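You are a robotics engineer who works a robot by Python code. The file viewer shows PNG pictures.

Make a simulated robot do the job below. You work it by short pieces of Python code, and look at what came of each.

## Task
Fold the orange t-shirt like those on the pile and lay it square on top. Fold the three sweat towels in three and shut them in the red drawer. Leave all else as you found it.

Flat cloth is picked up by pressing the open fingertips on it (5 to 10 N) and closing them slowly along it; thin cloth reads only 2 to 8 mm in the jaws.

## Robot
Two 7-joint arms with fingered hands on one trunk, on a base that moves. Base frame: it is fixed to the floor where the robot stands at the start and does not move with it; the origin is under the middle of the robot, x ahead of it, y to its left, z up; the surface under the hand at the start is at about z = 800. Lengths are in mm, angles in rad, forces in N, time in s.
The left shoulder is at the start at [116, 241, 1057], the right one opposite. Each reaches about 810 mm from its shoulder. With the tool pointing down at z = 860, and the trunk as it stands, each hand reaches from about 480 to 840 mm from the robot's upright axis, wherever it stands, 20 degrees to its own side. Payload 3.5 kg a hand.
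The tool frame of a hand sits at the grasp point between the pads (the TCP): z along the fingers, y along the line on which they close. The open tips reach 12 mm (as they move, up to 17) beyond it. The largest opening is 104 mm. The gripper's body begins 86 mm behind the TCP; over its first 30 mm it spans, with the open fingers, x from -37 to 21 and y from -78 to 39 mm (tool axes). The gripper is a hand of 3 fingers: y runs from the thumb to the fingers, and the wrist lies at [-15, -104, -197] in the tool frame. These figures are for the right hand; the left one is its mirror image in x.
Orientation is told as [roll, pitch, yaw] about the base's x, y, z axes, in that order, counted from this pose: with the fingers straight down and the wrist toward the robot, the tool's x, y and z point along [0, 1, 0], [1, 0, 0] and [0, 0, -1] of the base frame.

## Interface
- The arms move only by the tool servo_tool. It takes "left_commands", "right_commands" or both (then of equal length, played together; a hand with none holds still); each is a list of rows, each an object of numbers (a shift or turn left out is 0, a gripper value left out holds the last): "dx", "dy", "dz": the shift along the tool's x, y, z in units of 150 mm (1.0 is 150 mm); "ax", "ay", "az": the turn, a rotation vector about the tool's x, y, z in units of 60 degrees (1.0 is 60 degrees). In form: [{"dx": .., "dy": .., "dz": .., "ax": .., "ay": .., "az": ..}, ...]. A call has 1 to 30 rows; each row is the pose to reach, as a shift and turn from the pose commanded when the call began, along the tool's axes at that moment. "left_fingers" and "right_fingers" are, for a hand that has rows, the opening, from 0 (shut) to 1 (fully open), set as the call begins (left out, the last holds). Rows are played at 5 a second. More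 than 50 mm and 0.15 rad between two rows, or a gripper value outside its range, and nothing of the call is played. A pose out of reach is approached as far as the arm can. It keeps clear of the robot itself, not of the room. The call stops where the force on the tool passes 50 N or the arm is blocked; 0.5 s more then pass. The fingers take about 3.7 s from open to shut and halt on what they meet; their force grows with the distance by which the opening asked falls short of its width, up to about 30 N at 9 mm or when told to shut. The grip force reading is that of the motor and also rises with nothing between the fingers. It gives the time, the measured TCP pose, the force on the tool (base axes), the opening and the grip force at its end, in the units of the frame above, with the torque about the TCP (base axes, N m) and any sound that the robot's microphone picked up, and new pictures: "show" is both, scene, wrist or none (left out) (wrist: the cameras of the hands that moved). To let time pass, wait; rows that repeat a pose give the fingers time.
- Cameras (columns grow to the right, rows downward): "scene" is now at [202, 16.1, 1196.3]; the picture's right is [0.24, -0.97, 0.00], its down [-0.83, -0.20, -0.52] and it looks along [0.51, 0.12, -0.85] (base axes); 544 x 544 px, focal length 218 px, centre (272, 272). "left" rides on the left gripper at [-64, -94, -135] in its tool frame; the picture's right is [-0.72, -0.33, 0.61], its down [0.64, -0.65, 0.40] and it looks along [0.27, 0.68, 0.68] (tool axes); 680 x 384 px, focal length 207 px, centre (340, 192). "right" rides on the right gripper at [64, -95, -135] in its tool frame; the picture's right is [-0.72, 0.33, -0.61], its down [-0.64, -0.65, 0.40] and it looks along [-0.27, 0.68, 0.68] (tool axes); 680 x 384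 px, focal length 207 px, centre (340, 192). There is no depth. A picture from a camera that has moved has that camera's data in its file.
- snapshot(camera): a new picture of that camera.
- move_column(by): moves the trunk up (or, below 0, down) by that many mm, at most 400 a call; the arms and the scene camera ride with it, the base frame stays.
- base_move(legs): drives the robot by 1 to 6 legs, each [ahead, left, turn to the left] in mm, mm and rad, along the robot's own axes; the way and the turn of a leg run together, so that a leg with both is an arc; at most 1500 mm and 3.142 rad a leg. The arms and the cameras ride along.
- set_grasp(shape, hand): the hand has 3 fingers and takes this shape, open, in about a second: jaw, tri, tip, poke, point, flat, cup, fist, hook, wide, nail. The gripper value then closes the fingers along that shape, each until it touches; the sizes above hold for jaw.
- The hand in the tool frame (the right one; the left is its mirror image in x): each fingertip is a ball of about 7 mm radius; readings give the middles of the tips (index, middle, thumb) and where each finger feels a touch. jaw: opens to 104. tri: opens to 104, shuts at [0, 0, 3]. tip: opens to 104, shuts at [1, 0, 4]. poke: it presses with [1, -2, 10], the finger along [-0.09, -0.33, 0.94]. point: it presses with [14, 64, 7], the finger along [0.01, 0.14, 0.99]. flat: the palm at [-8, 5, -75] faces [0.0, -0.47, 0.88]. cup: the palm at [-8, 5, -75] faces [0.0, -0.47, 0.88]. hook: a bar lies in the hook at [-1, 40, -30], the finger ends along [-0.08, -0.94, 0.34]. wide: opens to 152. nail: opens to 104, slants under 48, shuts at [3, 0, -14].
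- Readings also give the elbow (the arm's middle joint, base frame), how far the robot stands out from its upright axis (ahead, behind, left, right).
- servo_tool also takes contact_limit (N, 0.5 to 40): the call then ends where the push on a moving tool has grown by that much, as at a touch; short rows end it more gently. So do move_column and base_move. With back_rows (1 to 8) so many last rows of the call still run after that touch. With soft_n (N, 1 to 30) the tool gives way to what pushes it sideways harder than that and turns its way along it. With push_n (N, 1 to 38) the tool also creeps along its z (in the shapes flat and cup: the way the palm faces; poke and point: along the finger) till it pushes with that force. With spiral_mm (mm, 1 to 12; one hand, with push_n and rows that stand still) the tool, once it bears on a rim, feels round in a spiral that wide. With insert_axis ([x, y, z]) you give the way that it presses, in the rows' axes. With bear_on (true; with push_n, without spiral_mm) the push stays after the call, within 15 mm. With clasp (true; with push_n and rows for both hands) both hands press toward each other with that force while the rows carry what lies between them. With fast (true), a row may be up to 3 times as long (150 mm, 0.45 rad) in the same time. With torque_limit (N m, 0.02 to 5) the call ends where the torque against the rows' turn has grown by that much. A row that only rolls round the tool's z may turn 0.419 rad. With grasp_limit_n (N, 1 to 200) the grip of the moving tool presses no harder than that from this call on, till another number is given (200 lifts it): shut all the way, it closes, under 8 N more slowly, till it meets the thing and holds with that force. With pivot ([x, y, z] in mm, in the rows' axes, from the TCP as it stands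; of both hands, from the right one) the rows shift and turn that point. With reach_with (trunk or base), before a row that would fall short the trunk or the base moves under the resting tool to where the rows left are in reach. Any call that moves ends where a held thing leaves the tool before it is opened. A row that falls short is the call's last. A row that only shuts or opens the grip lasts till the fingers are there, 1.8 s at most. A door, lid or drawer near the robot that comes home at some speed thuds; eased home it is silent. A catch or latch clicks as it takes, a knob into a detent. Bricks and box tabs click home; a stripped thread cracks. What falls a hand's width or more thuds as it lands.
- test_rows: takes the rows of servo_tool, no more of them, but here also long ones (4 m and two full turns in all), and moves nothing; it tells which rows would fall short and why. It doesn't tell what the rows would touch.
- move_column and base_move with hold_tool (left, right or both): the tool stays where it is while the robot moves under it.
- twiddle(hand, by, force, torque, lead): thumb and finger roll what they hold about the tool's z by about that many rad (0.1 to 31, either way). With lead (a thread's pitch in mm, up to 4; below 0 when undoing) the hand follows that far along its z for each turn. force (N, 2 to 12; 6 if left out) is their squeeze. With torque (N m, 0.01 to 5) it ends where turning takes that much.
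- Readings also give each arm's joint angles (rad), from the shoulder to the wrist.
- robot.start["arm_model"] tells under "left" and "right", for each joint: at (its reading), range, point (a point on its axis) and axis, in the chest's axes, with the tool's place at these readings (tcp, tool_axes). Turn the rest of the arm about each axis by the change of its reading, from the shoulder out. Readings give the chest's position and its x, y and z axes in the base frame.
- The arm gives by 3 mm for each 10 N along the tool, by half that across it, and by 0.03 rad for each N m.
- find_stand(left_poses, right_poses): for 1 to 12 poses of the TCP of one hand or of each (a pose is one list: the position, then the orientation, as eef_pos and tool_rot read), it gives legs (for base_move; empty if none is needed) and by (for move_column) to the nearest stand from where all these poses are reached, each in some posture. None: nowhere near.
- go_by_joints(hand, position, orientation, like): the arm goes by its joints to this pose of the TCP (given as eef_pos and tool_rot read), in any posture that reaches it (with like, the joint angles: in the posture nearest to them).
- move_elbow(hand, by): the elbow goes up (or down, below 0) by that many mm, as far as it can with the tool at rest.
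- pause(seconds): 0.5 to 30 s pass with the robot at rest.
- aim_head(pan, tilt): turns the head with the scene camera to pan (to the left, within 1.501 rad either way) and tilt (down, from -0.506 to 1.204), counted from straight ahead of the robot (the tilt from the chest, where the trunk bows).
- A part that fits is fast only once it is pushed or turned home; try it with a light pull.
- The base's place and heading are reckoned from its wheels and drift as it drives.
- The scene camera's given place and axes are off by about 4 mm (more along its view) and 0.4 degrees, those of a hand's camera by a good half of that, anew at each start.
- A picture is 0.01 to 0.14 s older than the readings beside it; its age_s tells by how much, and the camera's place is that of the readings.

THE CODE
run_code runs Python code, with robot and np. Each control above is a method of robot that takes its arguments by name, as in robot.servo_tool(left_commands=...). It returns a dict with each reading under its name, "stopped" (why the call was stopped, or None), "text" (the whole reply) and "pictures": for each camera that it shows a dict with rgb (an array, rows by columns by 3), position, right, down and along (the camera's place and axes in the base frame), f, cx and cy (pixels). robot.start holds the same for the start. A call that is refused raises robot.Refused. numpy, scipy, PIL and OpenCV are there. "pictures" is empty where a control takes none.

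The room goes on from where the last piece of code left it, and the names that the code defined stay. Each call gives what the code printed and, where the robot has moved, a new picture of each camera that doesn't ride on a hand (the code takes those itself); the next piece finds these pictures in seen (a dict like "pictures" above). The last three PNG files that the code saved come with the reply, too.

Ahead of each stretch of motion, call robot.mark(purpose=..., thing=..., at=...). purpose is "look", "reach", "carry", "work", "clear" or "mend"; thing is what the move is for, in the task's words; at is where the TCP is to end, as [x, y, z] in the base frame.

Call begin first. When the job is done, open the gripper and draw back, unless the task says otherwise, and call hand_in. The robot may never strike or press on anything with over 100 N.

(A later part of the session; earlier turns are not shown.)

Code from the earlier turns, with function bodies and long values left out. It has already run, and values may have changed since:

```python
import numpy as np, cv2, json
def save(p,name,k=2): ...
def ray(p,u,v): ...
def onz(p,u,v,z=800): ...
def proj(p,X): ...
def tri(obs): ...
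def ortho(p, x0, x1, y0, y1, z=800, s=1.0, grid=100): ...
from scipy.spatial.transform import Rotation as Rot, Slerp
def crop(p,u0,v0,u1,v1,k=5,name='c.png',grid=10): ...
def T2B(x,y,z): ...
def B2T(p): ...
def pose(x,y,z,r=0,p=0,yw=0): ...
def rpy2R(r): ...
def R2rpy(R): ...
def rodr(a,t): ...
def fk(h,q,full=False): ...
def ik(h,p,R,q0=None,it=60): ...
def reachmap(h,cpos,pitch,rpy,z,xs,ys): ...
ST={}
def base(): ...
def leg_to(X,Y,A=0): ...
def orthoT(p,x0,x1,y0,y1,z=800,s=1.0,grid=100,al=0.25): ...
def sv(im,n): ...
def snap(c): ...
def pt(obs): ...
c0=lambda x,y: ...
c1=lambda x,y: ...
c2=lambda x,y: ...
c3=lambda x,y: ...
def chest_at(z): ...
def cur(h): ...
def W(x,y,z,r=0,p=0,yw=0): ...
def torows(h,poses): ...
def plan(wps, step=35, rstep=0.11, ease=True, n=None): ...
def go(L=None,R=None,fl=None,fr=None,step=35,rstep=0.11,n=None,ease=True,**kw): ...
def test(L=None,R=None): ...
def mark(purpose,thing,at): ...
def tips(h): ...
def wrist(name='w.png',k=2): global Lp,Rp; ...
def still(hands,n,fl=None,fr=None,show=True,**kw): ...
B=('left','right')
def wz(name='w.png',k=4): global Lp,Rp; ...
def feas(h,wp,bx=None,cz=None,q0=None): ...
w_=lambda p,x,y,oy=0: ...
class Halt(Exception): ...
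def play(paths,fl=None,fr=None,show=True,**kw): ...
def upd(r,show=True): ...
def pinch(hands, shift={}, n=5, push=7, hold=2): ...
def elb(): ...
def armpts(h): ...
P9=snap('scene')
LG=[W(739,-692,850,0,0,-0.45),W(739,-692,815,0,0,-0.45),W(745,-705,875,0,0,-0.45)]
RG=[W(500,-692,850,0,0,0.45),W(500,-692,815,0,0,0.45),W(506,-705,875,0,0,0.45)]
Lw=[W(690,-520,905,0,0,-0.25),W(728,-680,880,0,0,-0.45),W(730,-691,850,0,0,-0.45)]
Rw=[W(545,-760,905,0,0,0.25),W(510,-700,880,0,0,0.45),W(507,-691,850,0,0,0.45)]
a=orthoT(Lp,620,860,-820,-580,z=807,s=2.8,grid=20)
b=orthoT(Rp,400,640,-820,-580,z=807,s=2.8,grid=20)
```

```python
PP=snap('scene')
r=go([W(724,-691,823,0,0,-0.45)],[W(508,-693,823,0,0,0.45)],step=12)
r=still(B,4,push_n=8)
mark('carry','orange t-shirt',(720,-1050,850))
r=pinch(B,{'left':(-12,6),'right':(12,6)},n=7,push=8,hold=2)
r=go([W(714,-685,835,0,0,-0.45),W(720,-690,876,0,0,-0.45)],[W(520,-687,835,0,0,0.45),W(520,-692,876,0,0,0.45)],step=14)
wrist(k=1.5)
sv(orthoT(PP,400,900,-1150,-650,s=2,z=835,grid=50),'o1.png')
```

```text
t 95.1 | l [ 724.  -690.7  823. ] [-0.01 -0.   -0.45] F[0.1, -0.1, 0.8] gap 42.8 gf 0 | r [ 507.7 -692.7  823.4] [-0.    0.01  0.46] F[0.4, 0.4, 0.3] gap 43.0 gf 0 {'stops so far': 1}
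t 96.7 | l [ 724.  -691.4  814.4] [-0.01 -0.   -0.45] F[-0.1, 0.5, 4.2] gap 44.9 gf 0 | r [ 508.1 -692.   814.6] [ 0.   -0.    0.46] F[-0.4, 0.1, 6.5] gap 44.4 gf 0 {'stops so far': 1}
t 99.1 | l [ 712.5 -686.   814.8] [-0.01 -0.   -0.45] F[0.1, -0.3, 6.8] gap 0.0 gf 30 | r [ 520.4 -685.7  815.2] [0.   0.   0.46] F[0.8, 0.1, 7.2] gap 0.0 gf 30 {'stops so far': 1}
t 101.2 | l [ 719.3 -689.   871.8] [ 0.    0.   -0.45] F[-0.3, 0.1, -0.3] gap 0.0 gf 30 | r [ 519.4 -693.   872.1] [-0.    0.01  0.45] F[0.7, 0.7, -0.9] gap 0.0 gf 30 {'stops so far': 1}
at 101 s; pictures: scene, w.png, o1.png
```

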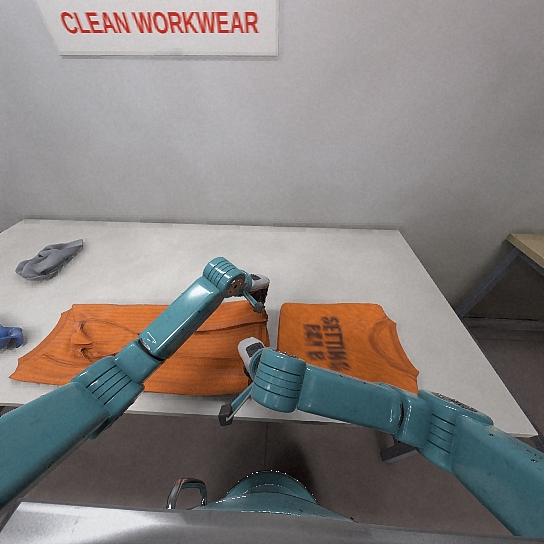

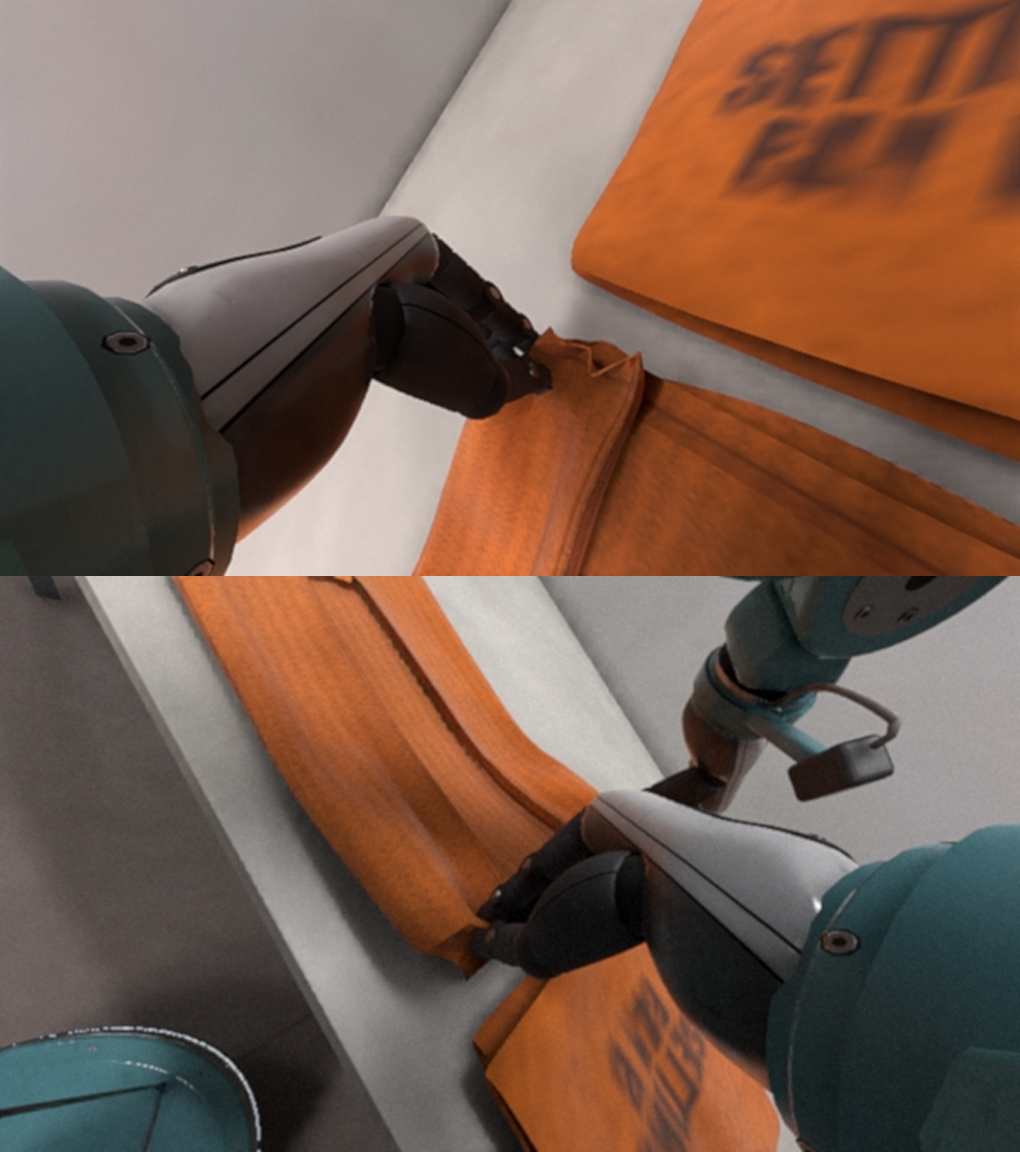

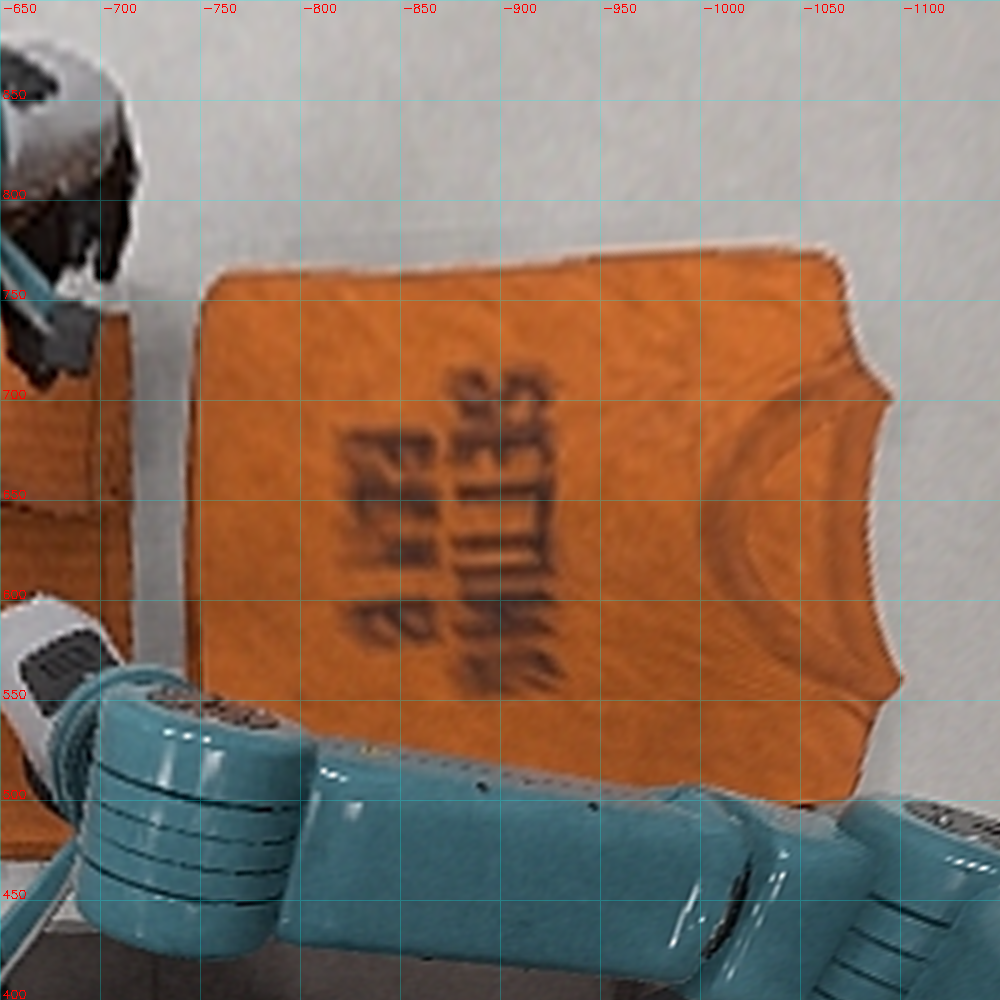

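```python
r=go([W(727,-700,895,0,0,-0.45),W(730,-722,912,0,0,-0.45)],[W(519,-702,895,0,0,0.45),W(519,-724,912,0,0,0.45)],step=18)
wrist('w0.png',k=1.2)
r=upd(robot.base_move(legs=[[5,-290,0]]));print(base());elb()
wrist(k=1.5)
P9=snap('scene');sv(orthoT(P9,400,900,-1200,-250,s=1.4,z=825,grid=50),'o1.png')
```

```text
t 106.4 | l [ 730.1 -721.6  912.1] [ 0.    0.   -0.45] F[-0.8, 1.3, 0.0] gap 0.0 gf 30 | r [ 518.6 -724.   911.7] [-0.   -0.    0.45] F[1.8, 0.2, -0.6] gap 0.0 gf 30 {'stops so far': 1}
t 108.7 | l [  734.7 -1011.    911.8] [ 0.    0.   -0.45] F[-1.1, 1.0, 0.4] gap 0.0 gf 30 | r [  523.1 -1013.7   911.7] [-0.   -0.    0.45] F[1.4, -0.5, -0.4] gap 0.0 gf 30 {'stops so far': 1}
[  173.08858169 -1039.52506121     0.00408622]
left elbow [ 450. -773. 1025.] [0.857, 0.15, -0.757, 1.515, 0.415, -1.351, 0.337]
right elbow [  418. -1328.   996.] [0.742, 0.251, -1.227, 2.199, 0.201, -1.719, 0.937]
at 109 s; pictures: scene, w0.png, w.png, o1.png
```

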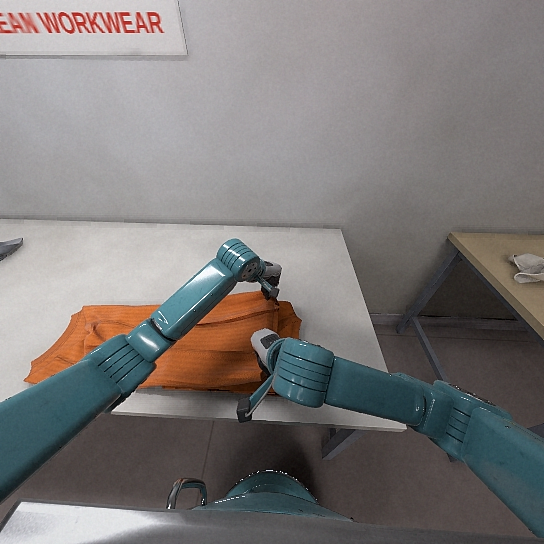

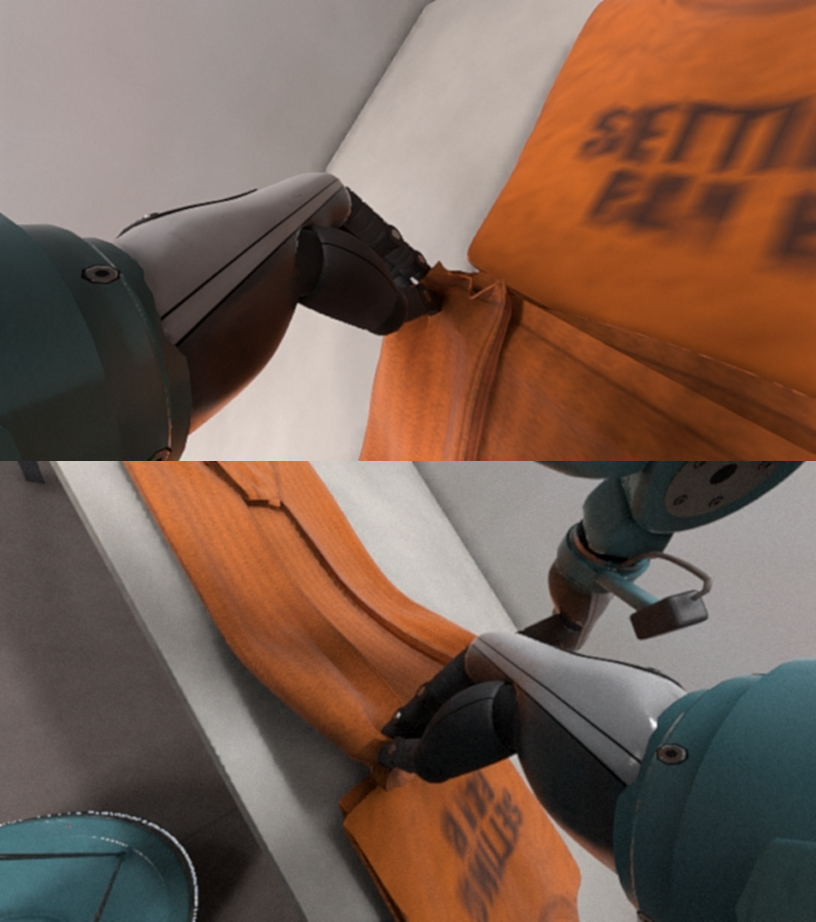

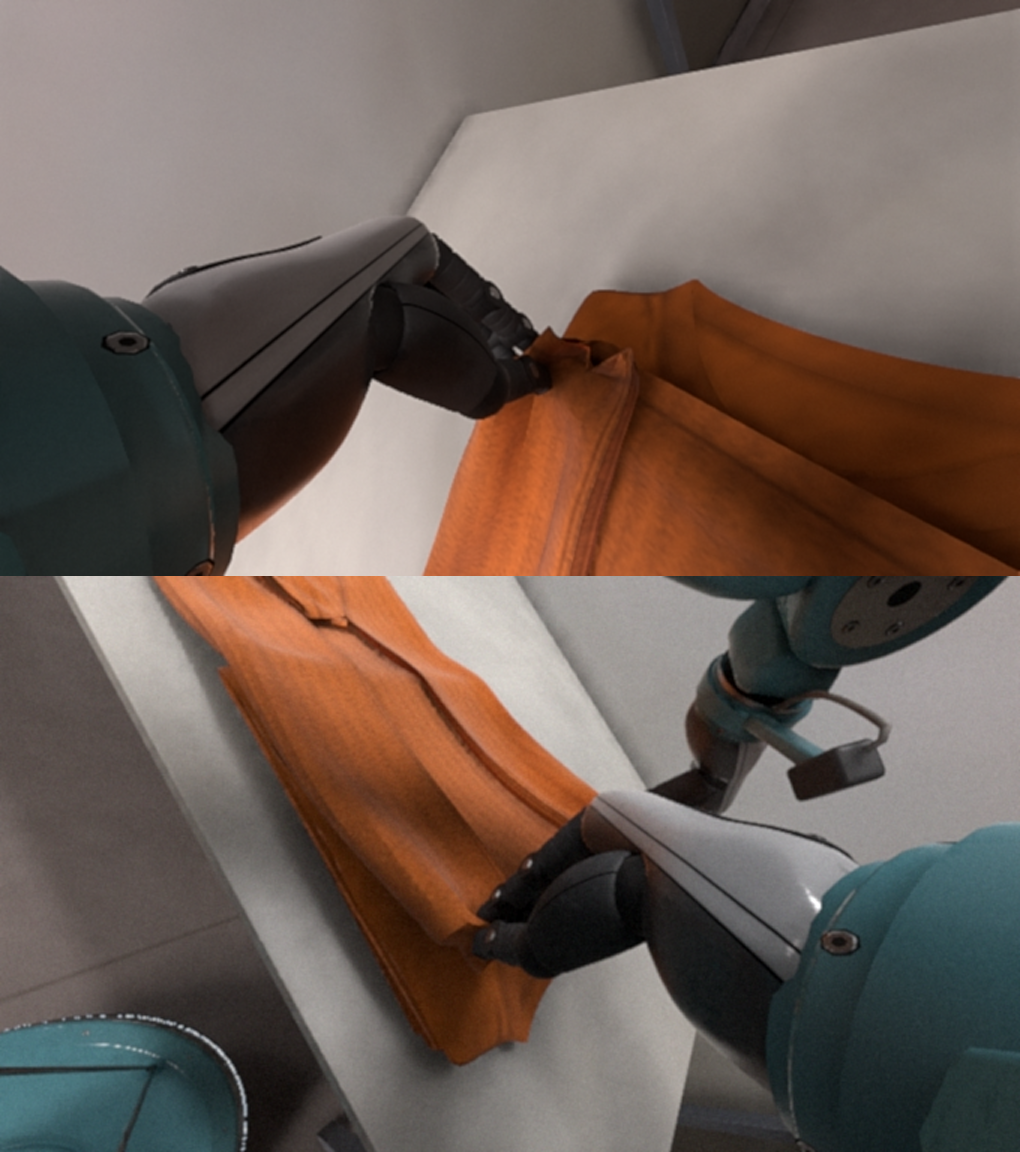

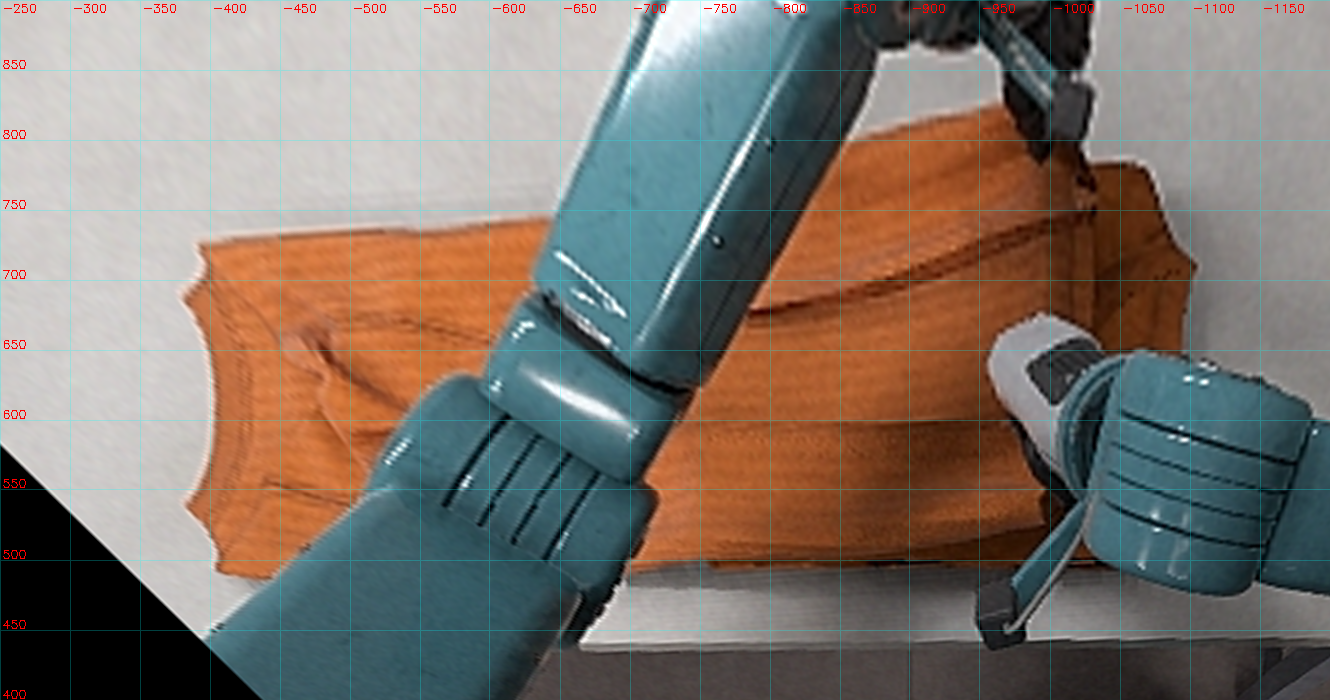

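```python
r=go([W(736,-1036,888,0,0,-0.45),W(735,-1051,858,0,0,-0.45)],[W(526,-1037,888,0,0,0.45),W(528,-1052,858,0,0,0.45)],step=16)
wrist(k=1.5)
a=orthoT(Lp,600,840,-1160,-920,z=840,s=2.8,grid=20);b=orthoT(Rp,420,660,-1160,-920,z=840,s=2.8,grid=20)
sv(np.hstack([a,b]),'o0.png')
```

```text
t 111.0 | l [  734.7 -1051.1   858.7] [ 0.    0.   -0.45] F[-0.6, 1.1, 1.4] gap 0.0 gf 30 | r [  527.9 -1052.1   858.8] [-0.    0.    0.45] F[1.4, 0.2, 1.8] gap 0.0 gf 30 {'stops so far': 1}
at 111 s; pictures: scene, w.png, o0.png
```

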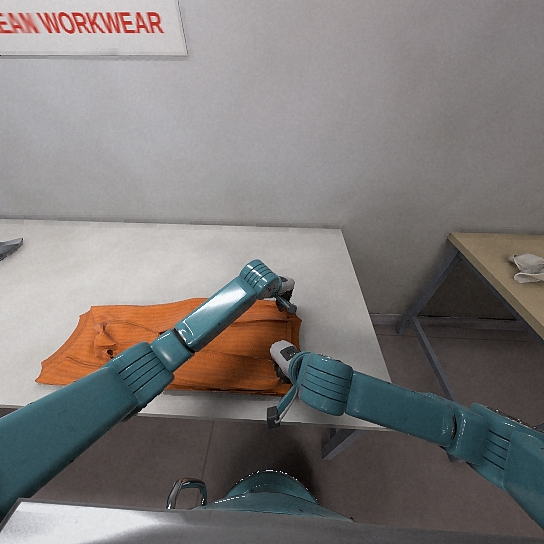

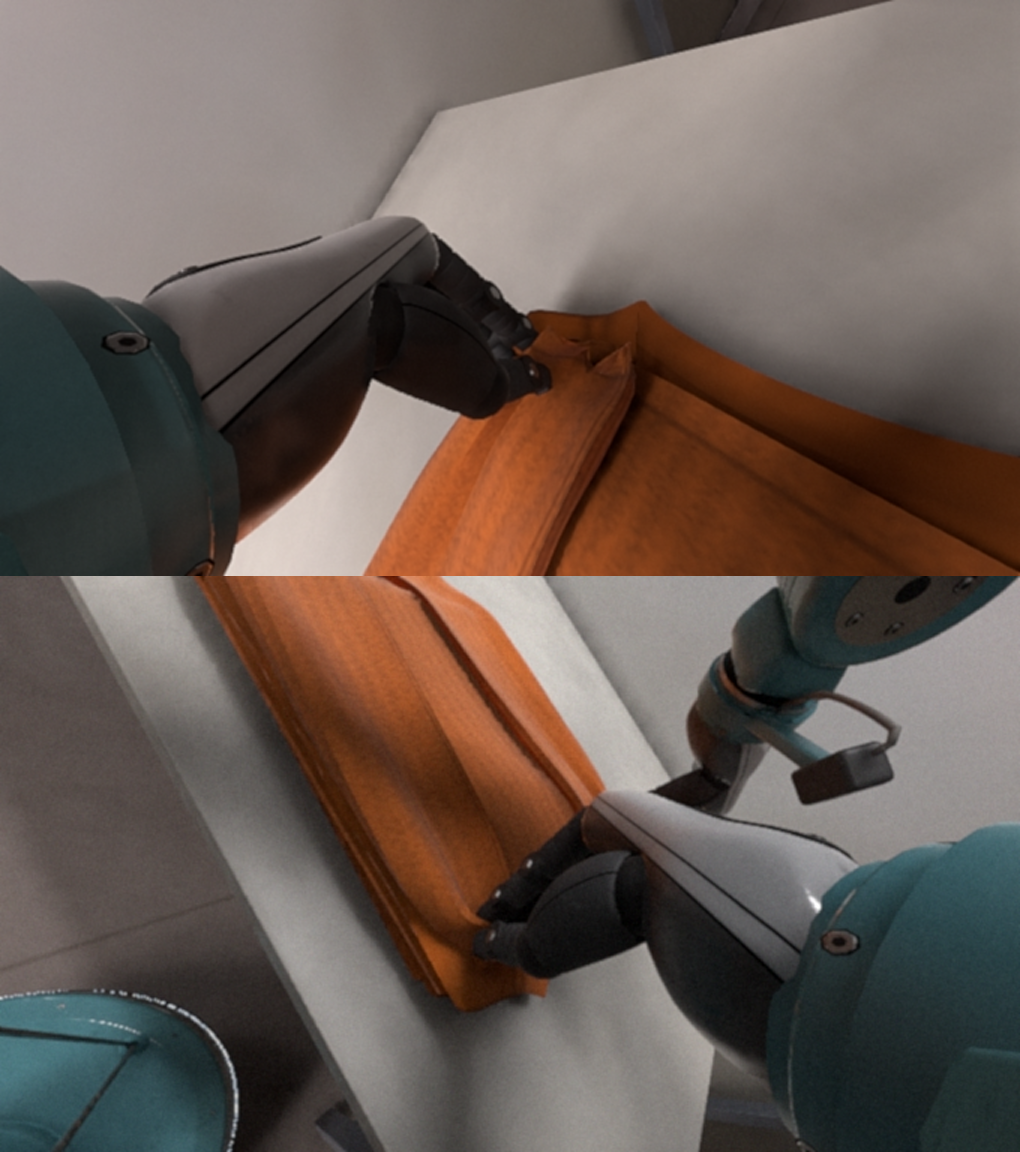

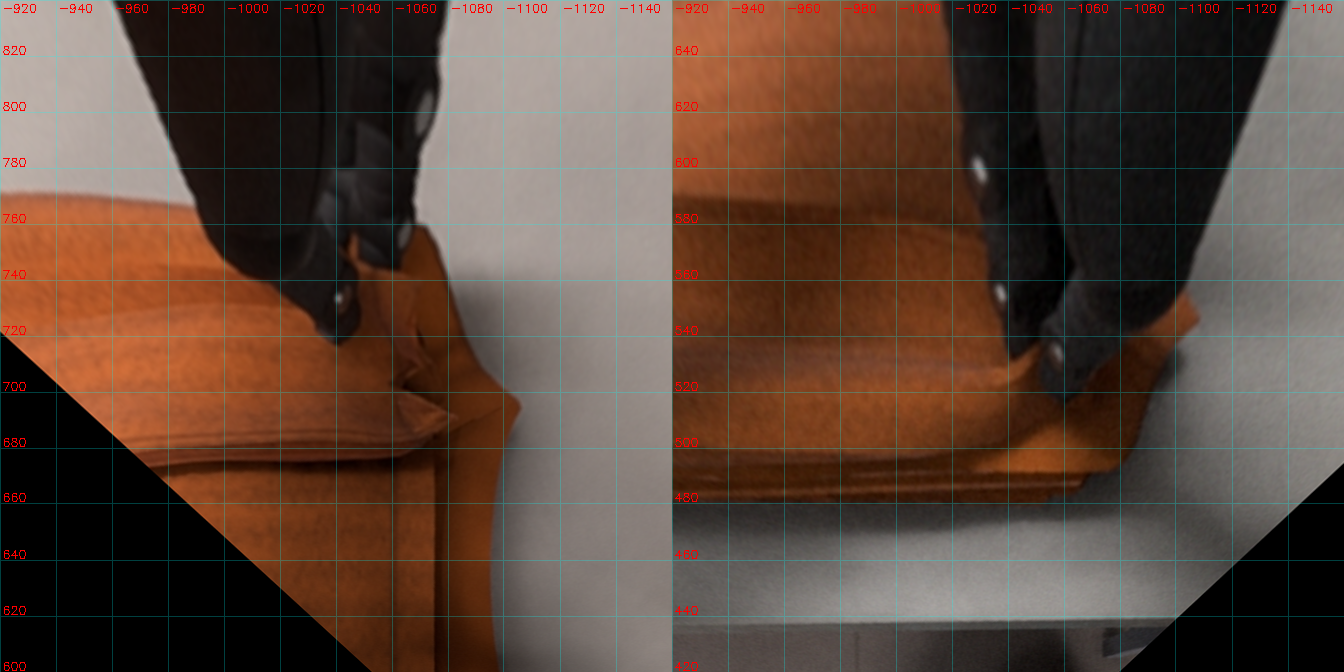

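```python
mark('clear','orange t-shirt',(742,-1062,925))
r=go([W(736,-1055,855,0,0,-0.45),W(743,-1061,854,0,0,-0.45)],[W(527,-1056,855,0,0,0.45),W(520,-1062,854,0,0,0.45)],fl=0.42,fr=0.42,n=8,ease=False)
wz('w0.png')
r=go([W(743,-1061,880,0,0,-0.45),W(720,-960,935,0,0,-0.45)],[W(520,-1062,880,0,0,0.45),W(560,-1120,935,0,0,0.45)],step=30)
wrist(k=1.5)
P9=snap('scene');sv(orthoT(P9,400,900,-1200,-250,s=1.4,z=825,grid=50),'o1.png')
```

```text
t 113.5 | l [  743.4 -1061.    854.4] [-0.   -0.   -0.45] F[-0.7, 1.1, 1.0] gap 44.4 gf 0 | r [  521.  -1061.7   854.6] [ 0.   -0.01  0.45] F[2.4, 0.9, 3.6] gap 43.7 gf 0 {'stops so far': 1}
t 115.6 | l [ 720.  -960.   933.9] [-0.   -0.   -0.45] F[0.1, -0.9, 0.2] gap 45.3 gf 0 | r [  560.1 -1120.2   933.9] [0.   0.01 0.45] F[0.1, 0.8, -0.2] gap 43.2 gf 0 {'stops so far': 1}
at 116 s; pictures: scene, w0.png, w.png, o1.png
```

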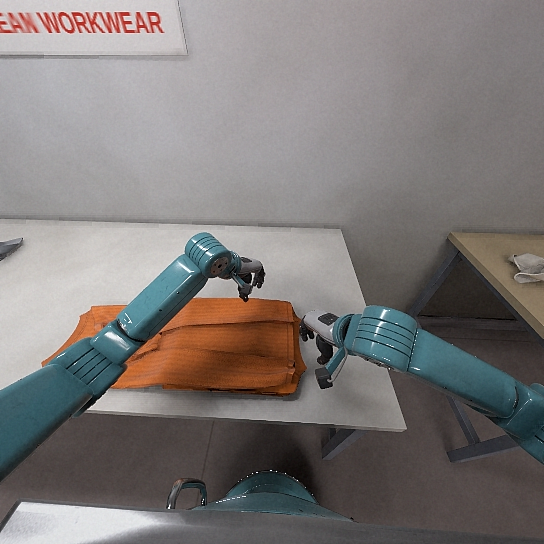

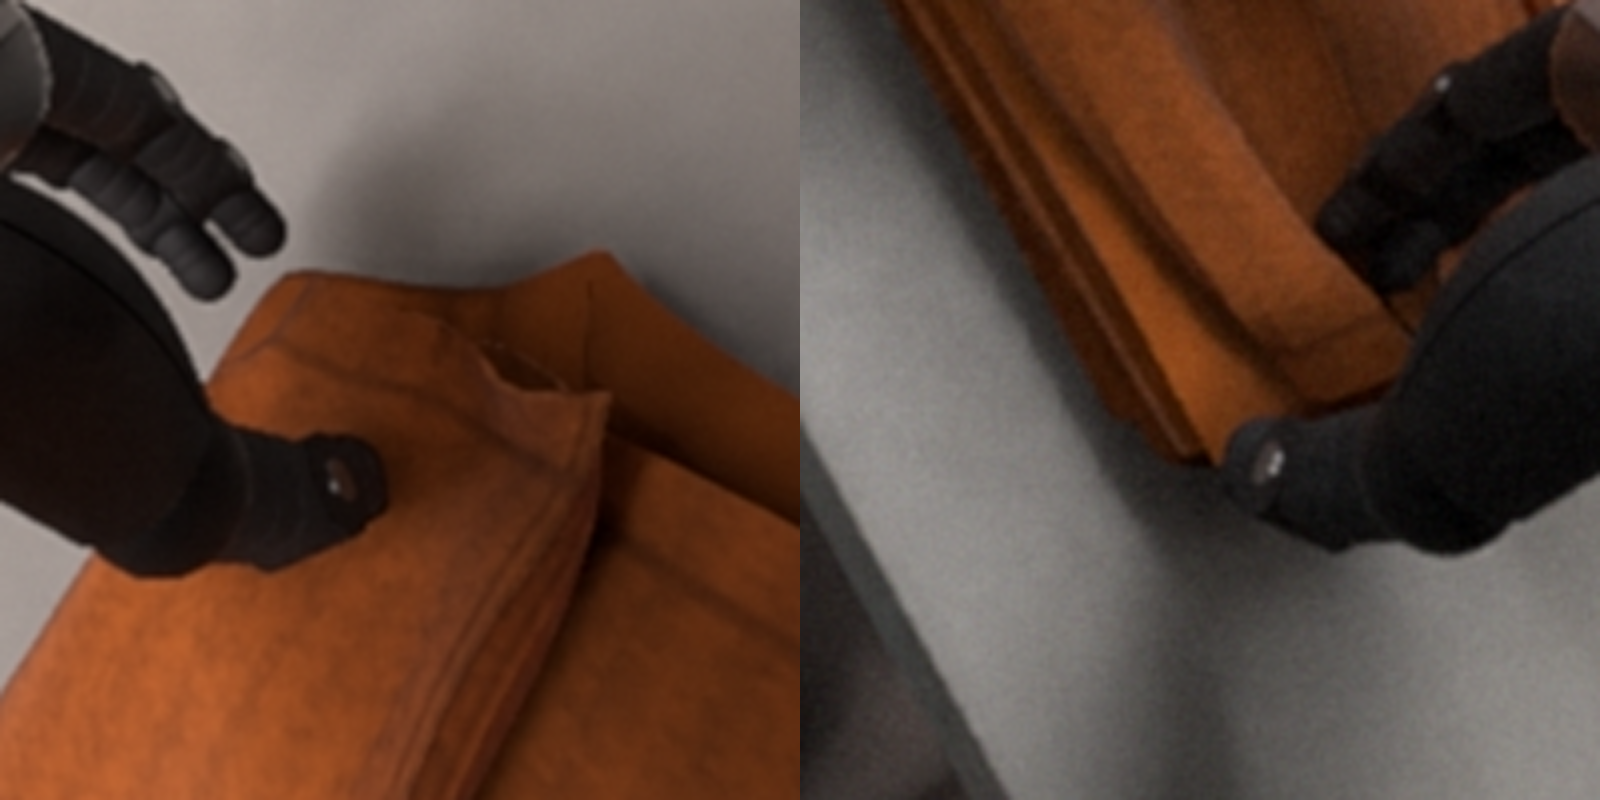

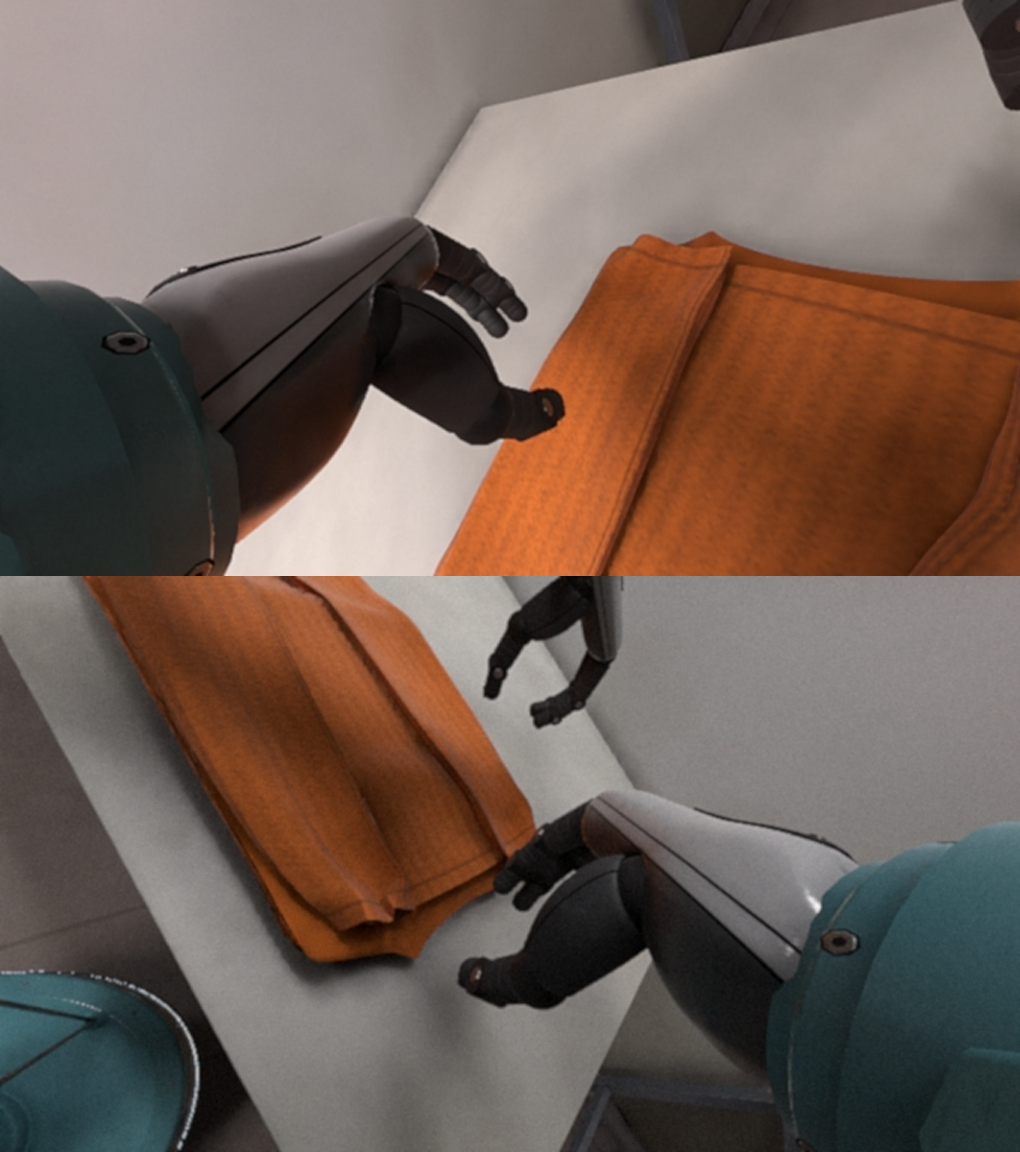

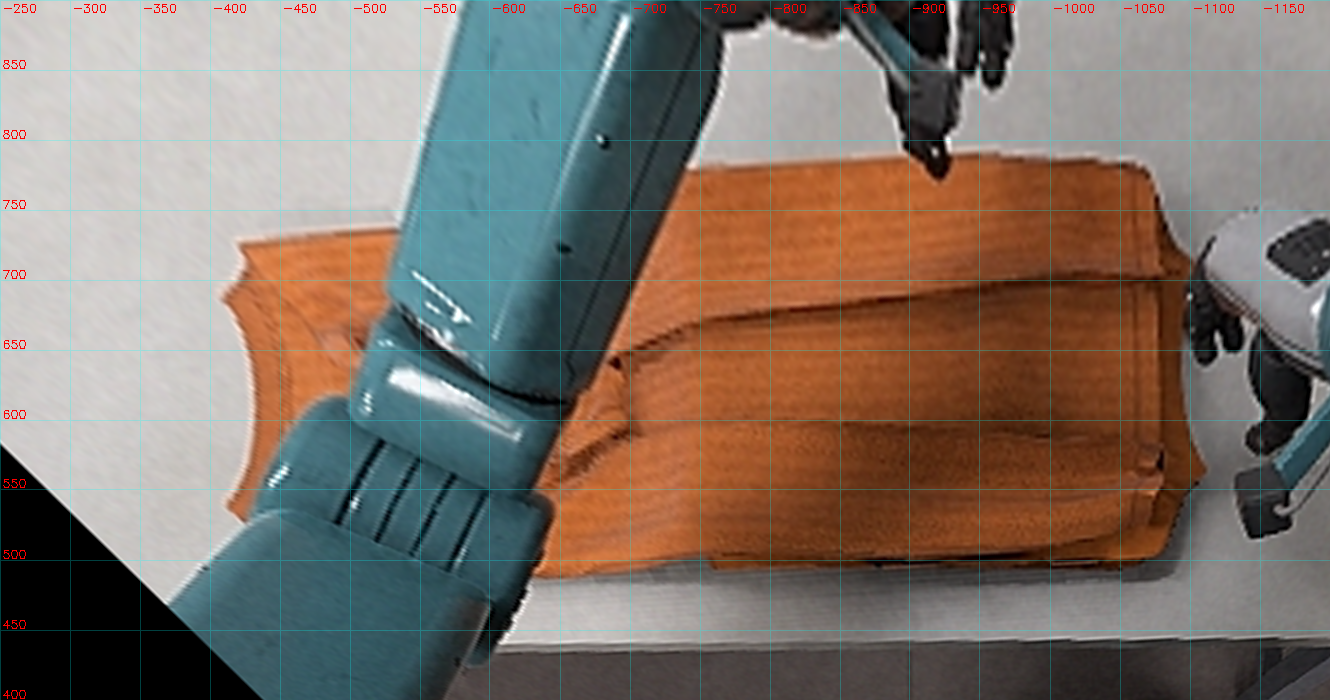

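```python
crop(Rp,130,130,340,280,k=6,name='c0.png')
crop(P9,220,340,320,405,k=12,name='c1.png')
```

```text
at 116 s; pictures: c0.png, c1.png
```

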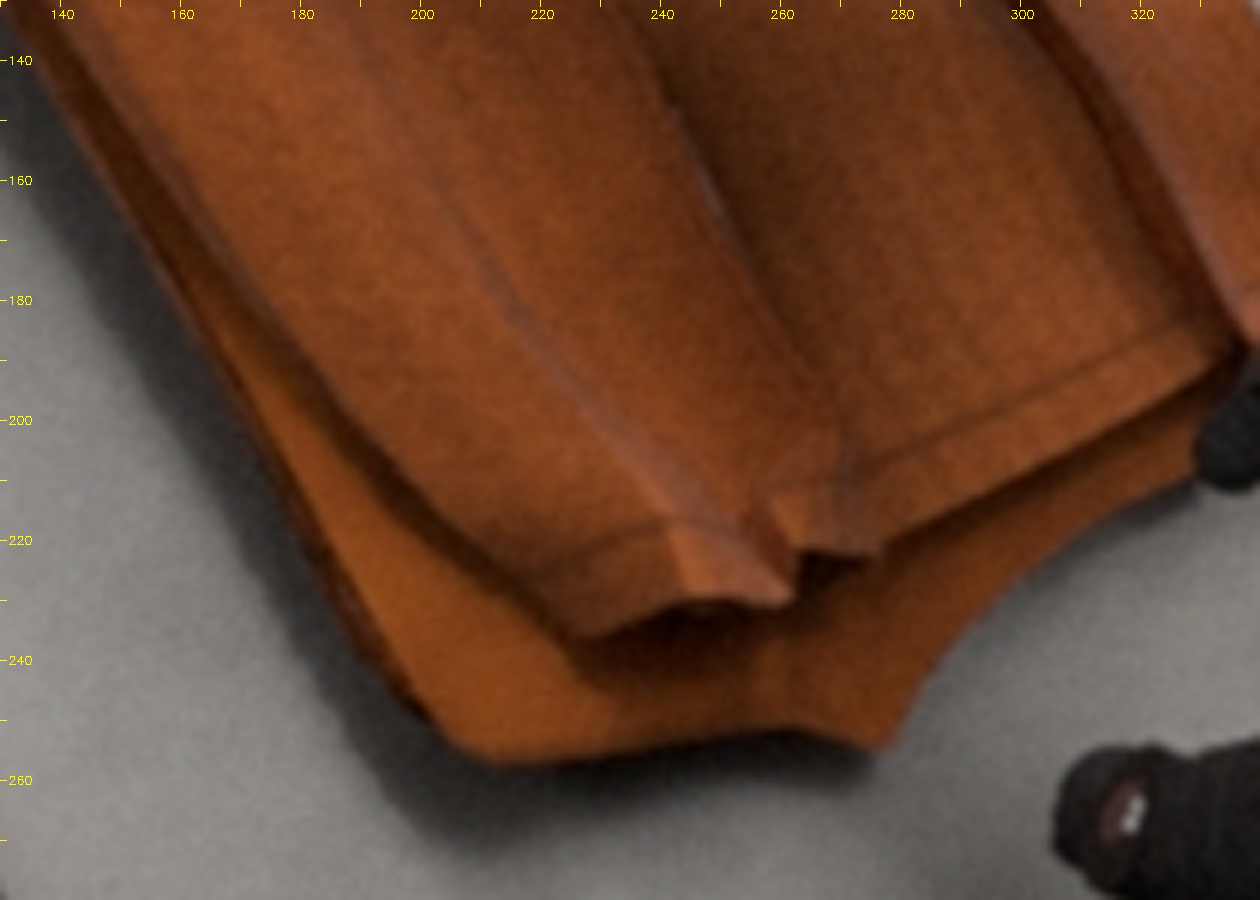

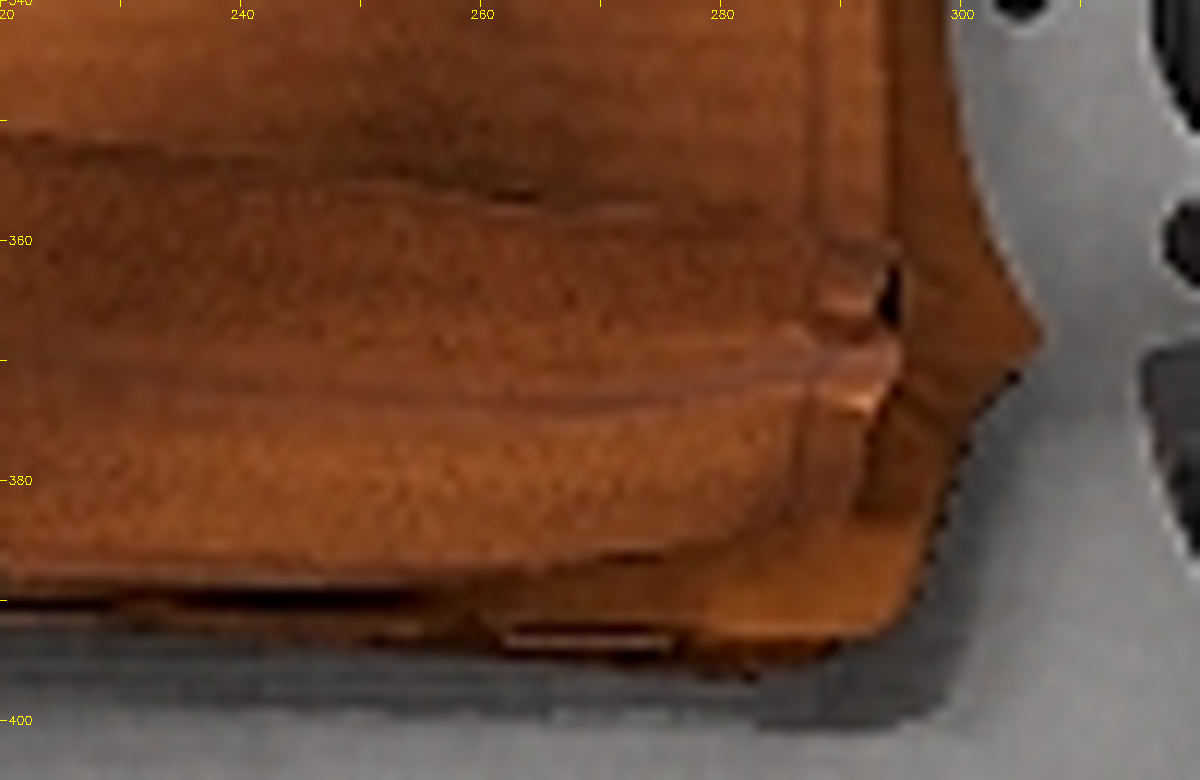

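```python
mark('work','orange t-shirt',(476,-1062,854))
r=go(None,[W(505,-1068,885,0,0,0.45),W(499,-1061,862,0,0,0.45),W(499,-1061,854,0,0,0.45)],step=25)
r=go(None,[W(477,-1063,853.5,0,0,0.45),W(474,-1063,870,0,0,0.45),W(520,-1100,935,0,0,0.45)],step=14)
wrist(k=1.5)
crop(Rp,130,130,340,280,k=5,name='c0.png')
```

```text
t 117.5 | l [ 719.8 -960.5  934.6] [-0.   -0.   -0.45] F[-0.1, -0.6, 0.0] gap 45.3 gf 0 | r [  498.8 -1060.6   855.7] [-0.   -0.    0.45] F[-0.8, -0.6, 5.2] gap 43.2 gf 0 {'stops so far': 1}
t 118.8 | l [ 720.1 -960.3  934.4] [-0.   -0.   -0.45] F[0.2, -0.1, -0.2] gap 45.3 gf 0 | r [  479.  -1062.5   855.8] [ 0.   -0.01  0.45] F[4.5, -0.1, 6.4] gap 44.6 gf 0 {'right hand out of reach, approached as far as the arm can': "row 4 (row 4: the arm would meet the robot's body; short by 15.0 mm and 0.0 rad)", 'stops so far': 1}
Traceback (most recent call last):
  File "code43", line 4, in <module>
    r=go(None,[W(477,-1063,853.5,0,0,0.45),W(474,-1063,870,0,0,0.45),W(520,-1100,935,0,0,0.45)],step=14)
  File "code11", line 47, in go
    return play(plan(w,step,rstep,ease,n),fl,fr,**kw)
  File "code23", line 12, in play
    if bad and not kw.get('contact_limit'): raise Halt(str(r['stopped']))
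                                            ^^^^^^^^^^^^^^^^^^^^^^^^^^^^^
Halt: None
at 119 s; pictures: scene
```

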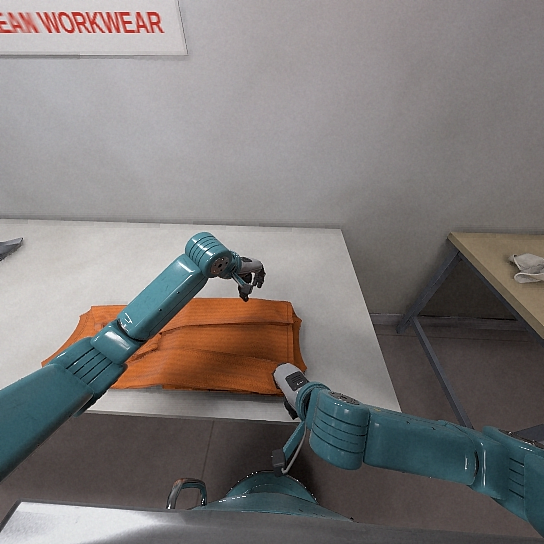

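```python
mark('clear','orange t-shirt',(560,-1110,935))
Rw=[W(480,-1063,874,0,0.14,0.45),W(520,-1085,915,0,0.14,0.45),W(560,-1110,935,0,0.05,0.45)]
test(None,Rw)
r=go(None,Rw,step=25,rstep=0.07)
wrist(k=1.5)
crop(Rp,130,130,340,280,k=5,name='c0.png')
```

```text
every row is in reach
right fingertips at the last pose, as now bent (base frame): [[88.0, -1235.0, 925.0], [90.0, -1252.0, 925.0], [29.0, -1243.0, 930.0]]
t 121.3 | l [ 720.  -960.4  934.5] [-0.   -0.   -0.45] F[0.2, -0.2, 0.2] gap 45.3 gf 0 | r [  560.  -1110.7   931.6] [-0.    0.07  0.45] F[0.1, 0.7, -0.6] gap 44.6 gf 0 {'stops so far': 1}
at 121 s; pictures: scene, w.png, c0.png
```

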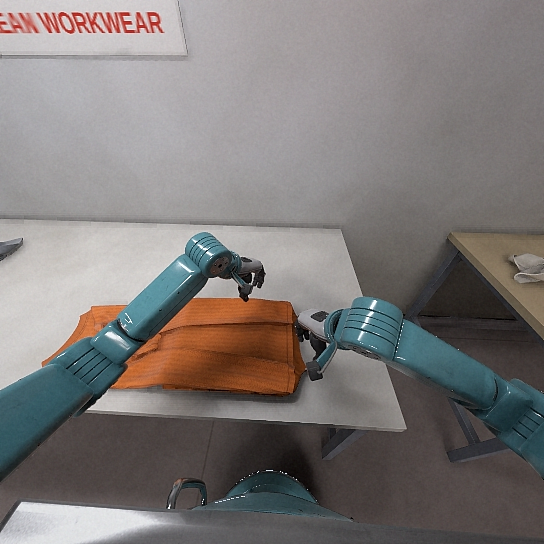

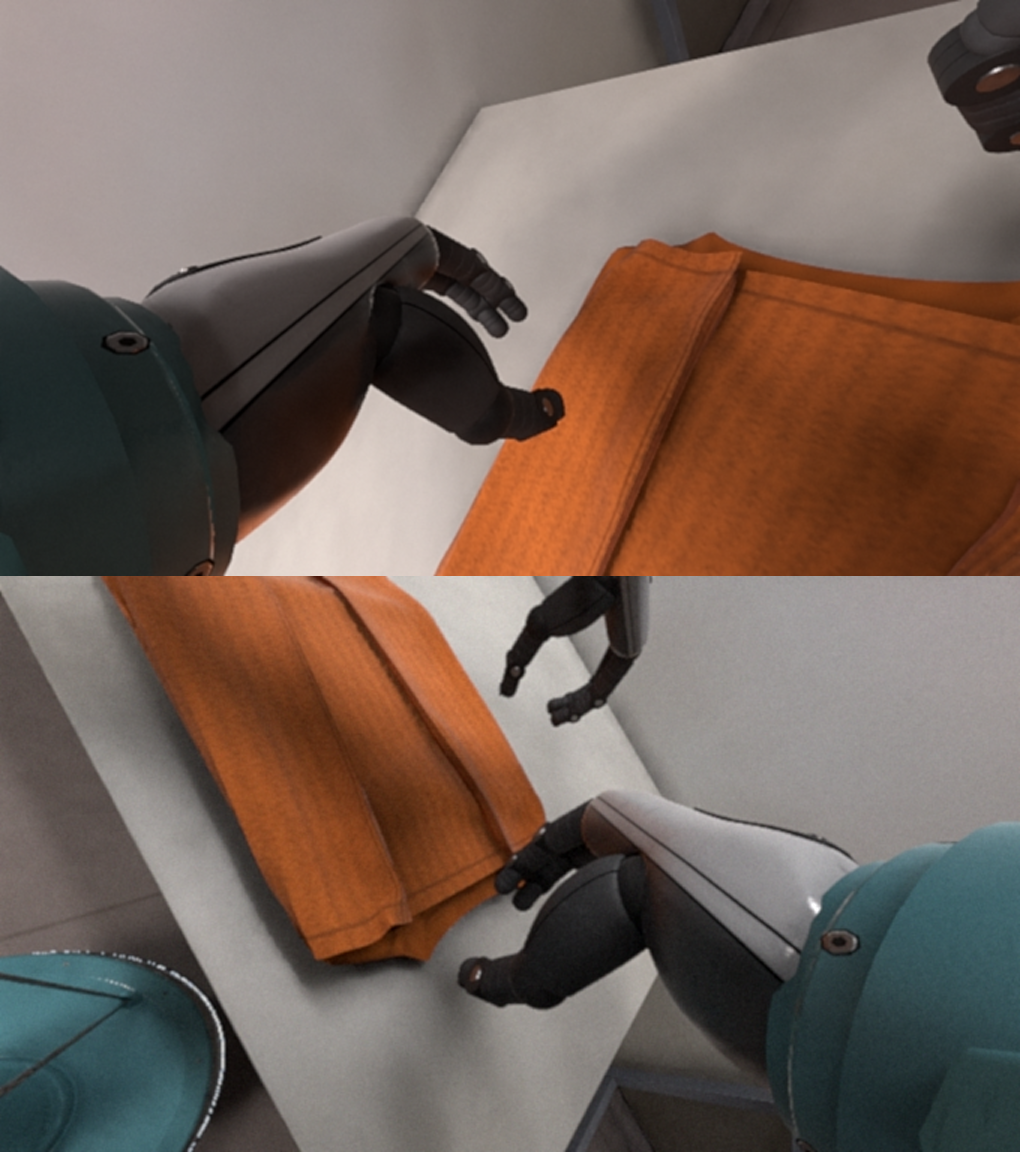

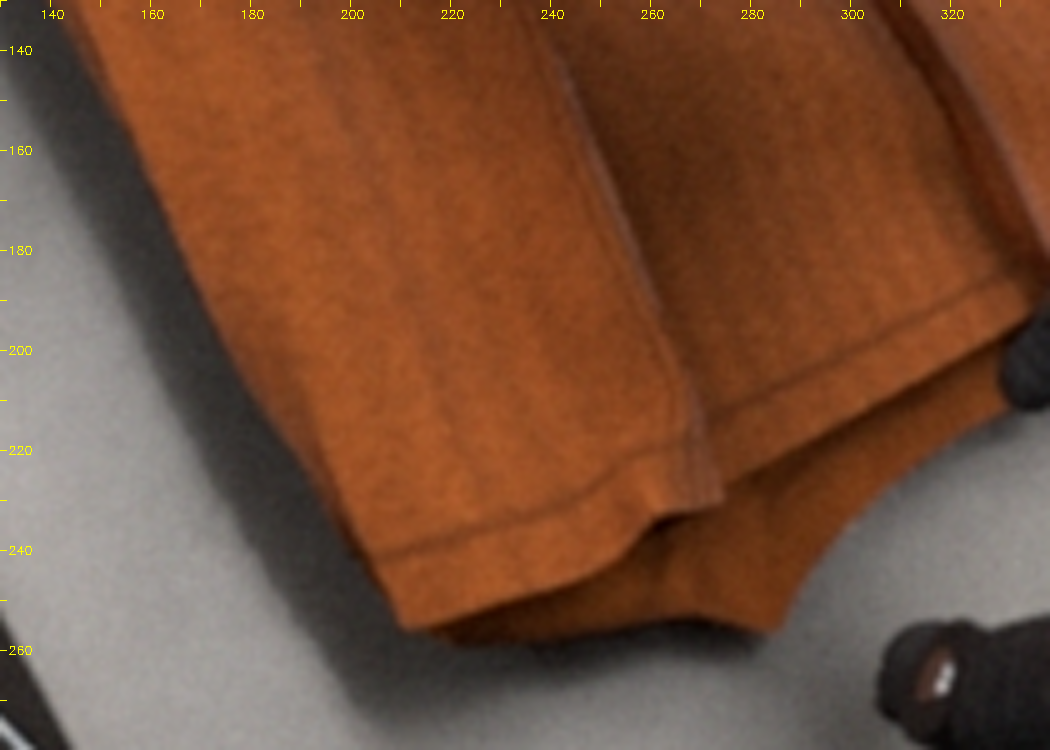

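```python
print(base(),ST['chest position'],cur('left')[0],cur('right')[0])
def WR(x,y,z,roll,yaw=0,pre=0.0,pit=0.0):
    # grasp orientation: rolled by pre about the closing axis, yawed; then rolled on about table X
    R=Rot.from_euler('x',roll-pre).as_matrix()@rpy2R([pre,pit,yaw]);return (np.array([x,y,z],float),R)
def rel(wp,b):
    o=base();return [(p+[o[0]-bb[0],o[1]-bb[1],0],R) for (p,R),bb in zip(wp,b)]
def trial(bx,pre,end,yw,b0,b1,b2,dz=0):
    seq=[(-440,880,pre,b0),(-440,815,pre,b0),(-540,985,pre+0.12,b0),(-650,1150,pre+0.3,b0),(-850,1150,pre+0.3,b1),(-950,1010,0.6,b1),(-950,1010,0.6,b2),(-1054,880,end,b2)]
    bs=[(bx,s[3]) for s in seq]
    L=rel([WR(535,y,z+dz,r_,-yw,pre) for y,z,r_,_ in seq],bs);R=rel([WR(712,y,z+dz,r_,yw,pre) for y,z,r_,_ in seq],bs)
    print('--',bx,pre,end,yw,b0,b1,b2);print(' L',feas('left',L));print(' R',feas('right',R))
    t=robot.test_rows(left_commands=torows('left',L),right_commands=torows('right',R))['text']
    print('\n'.join(l for l in t.split('\n') if 'fingertips' not in l))
# pass through a neutral pose first so that the hands swap near and far without crossing
trial(125,-0.6,1.1,0.2,-420,-930,-1180)
trial(125,-0.6,1.1,0.0,-400,-900,-1200)
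trial(100,-0.6,1.1,0.35,-420,-930,-1180)
```

```text
[  173.20069853 -1040.02248439     0.00408622] [-230.6, -1036.1, 1233.5] [ 720.02819335 -960.41506693  934.5       ] [  560.04774652 -1110.7227069    931.6       ]
-- 125 -0.6 1.1 0.2 -420 -930 -1180
 L ok(2.02) ok(1.84) ok(1.96) ok(1.39) ok(2.24) ok(1.58) ok(2.28) ok(1.53)
 R ok(1.02) ok(0.77) ok(1.59) ok(1.73) ok(0.95) ok(1.71) ok(1.01) ok(0.99)
every row is in reach
-- 125 -0.6 1.1 0.0 -400 -900 -1200
 L ok(2.03) ok(1.86) ok(1.92) NO(2) ok(2.28) ok(1.49) ok(2.38) ok(1.63)
 R ok(0.88) ok(0.55) ok(1.50) ok(1.63) ok(0.86) ok(1.66) ok(0.71) ok(0.92)
every row is in reach
-- 100 -0.6 1.1 0.35 -420 -930 -1180
 L ok(1.86) ok(1.68) ok(1.82) ok(1.25) ok(2.07) ok(1.43) ok(2.10) ok(1.37)
 R ok(1.01) ok(0.75) ok(1.55) ok(1.66) ok(0.96) ok(1.62) ok(0.91) ok(0.76)
every row is in reach
at 121 s; pictures: scene
```

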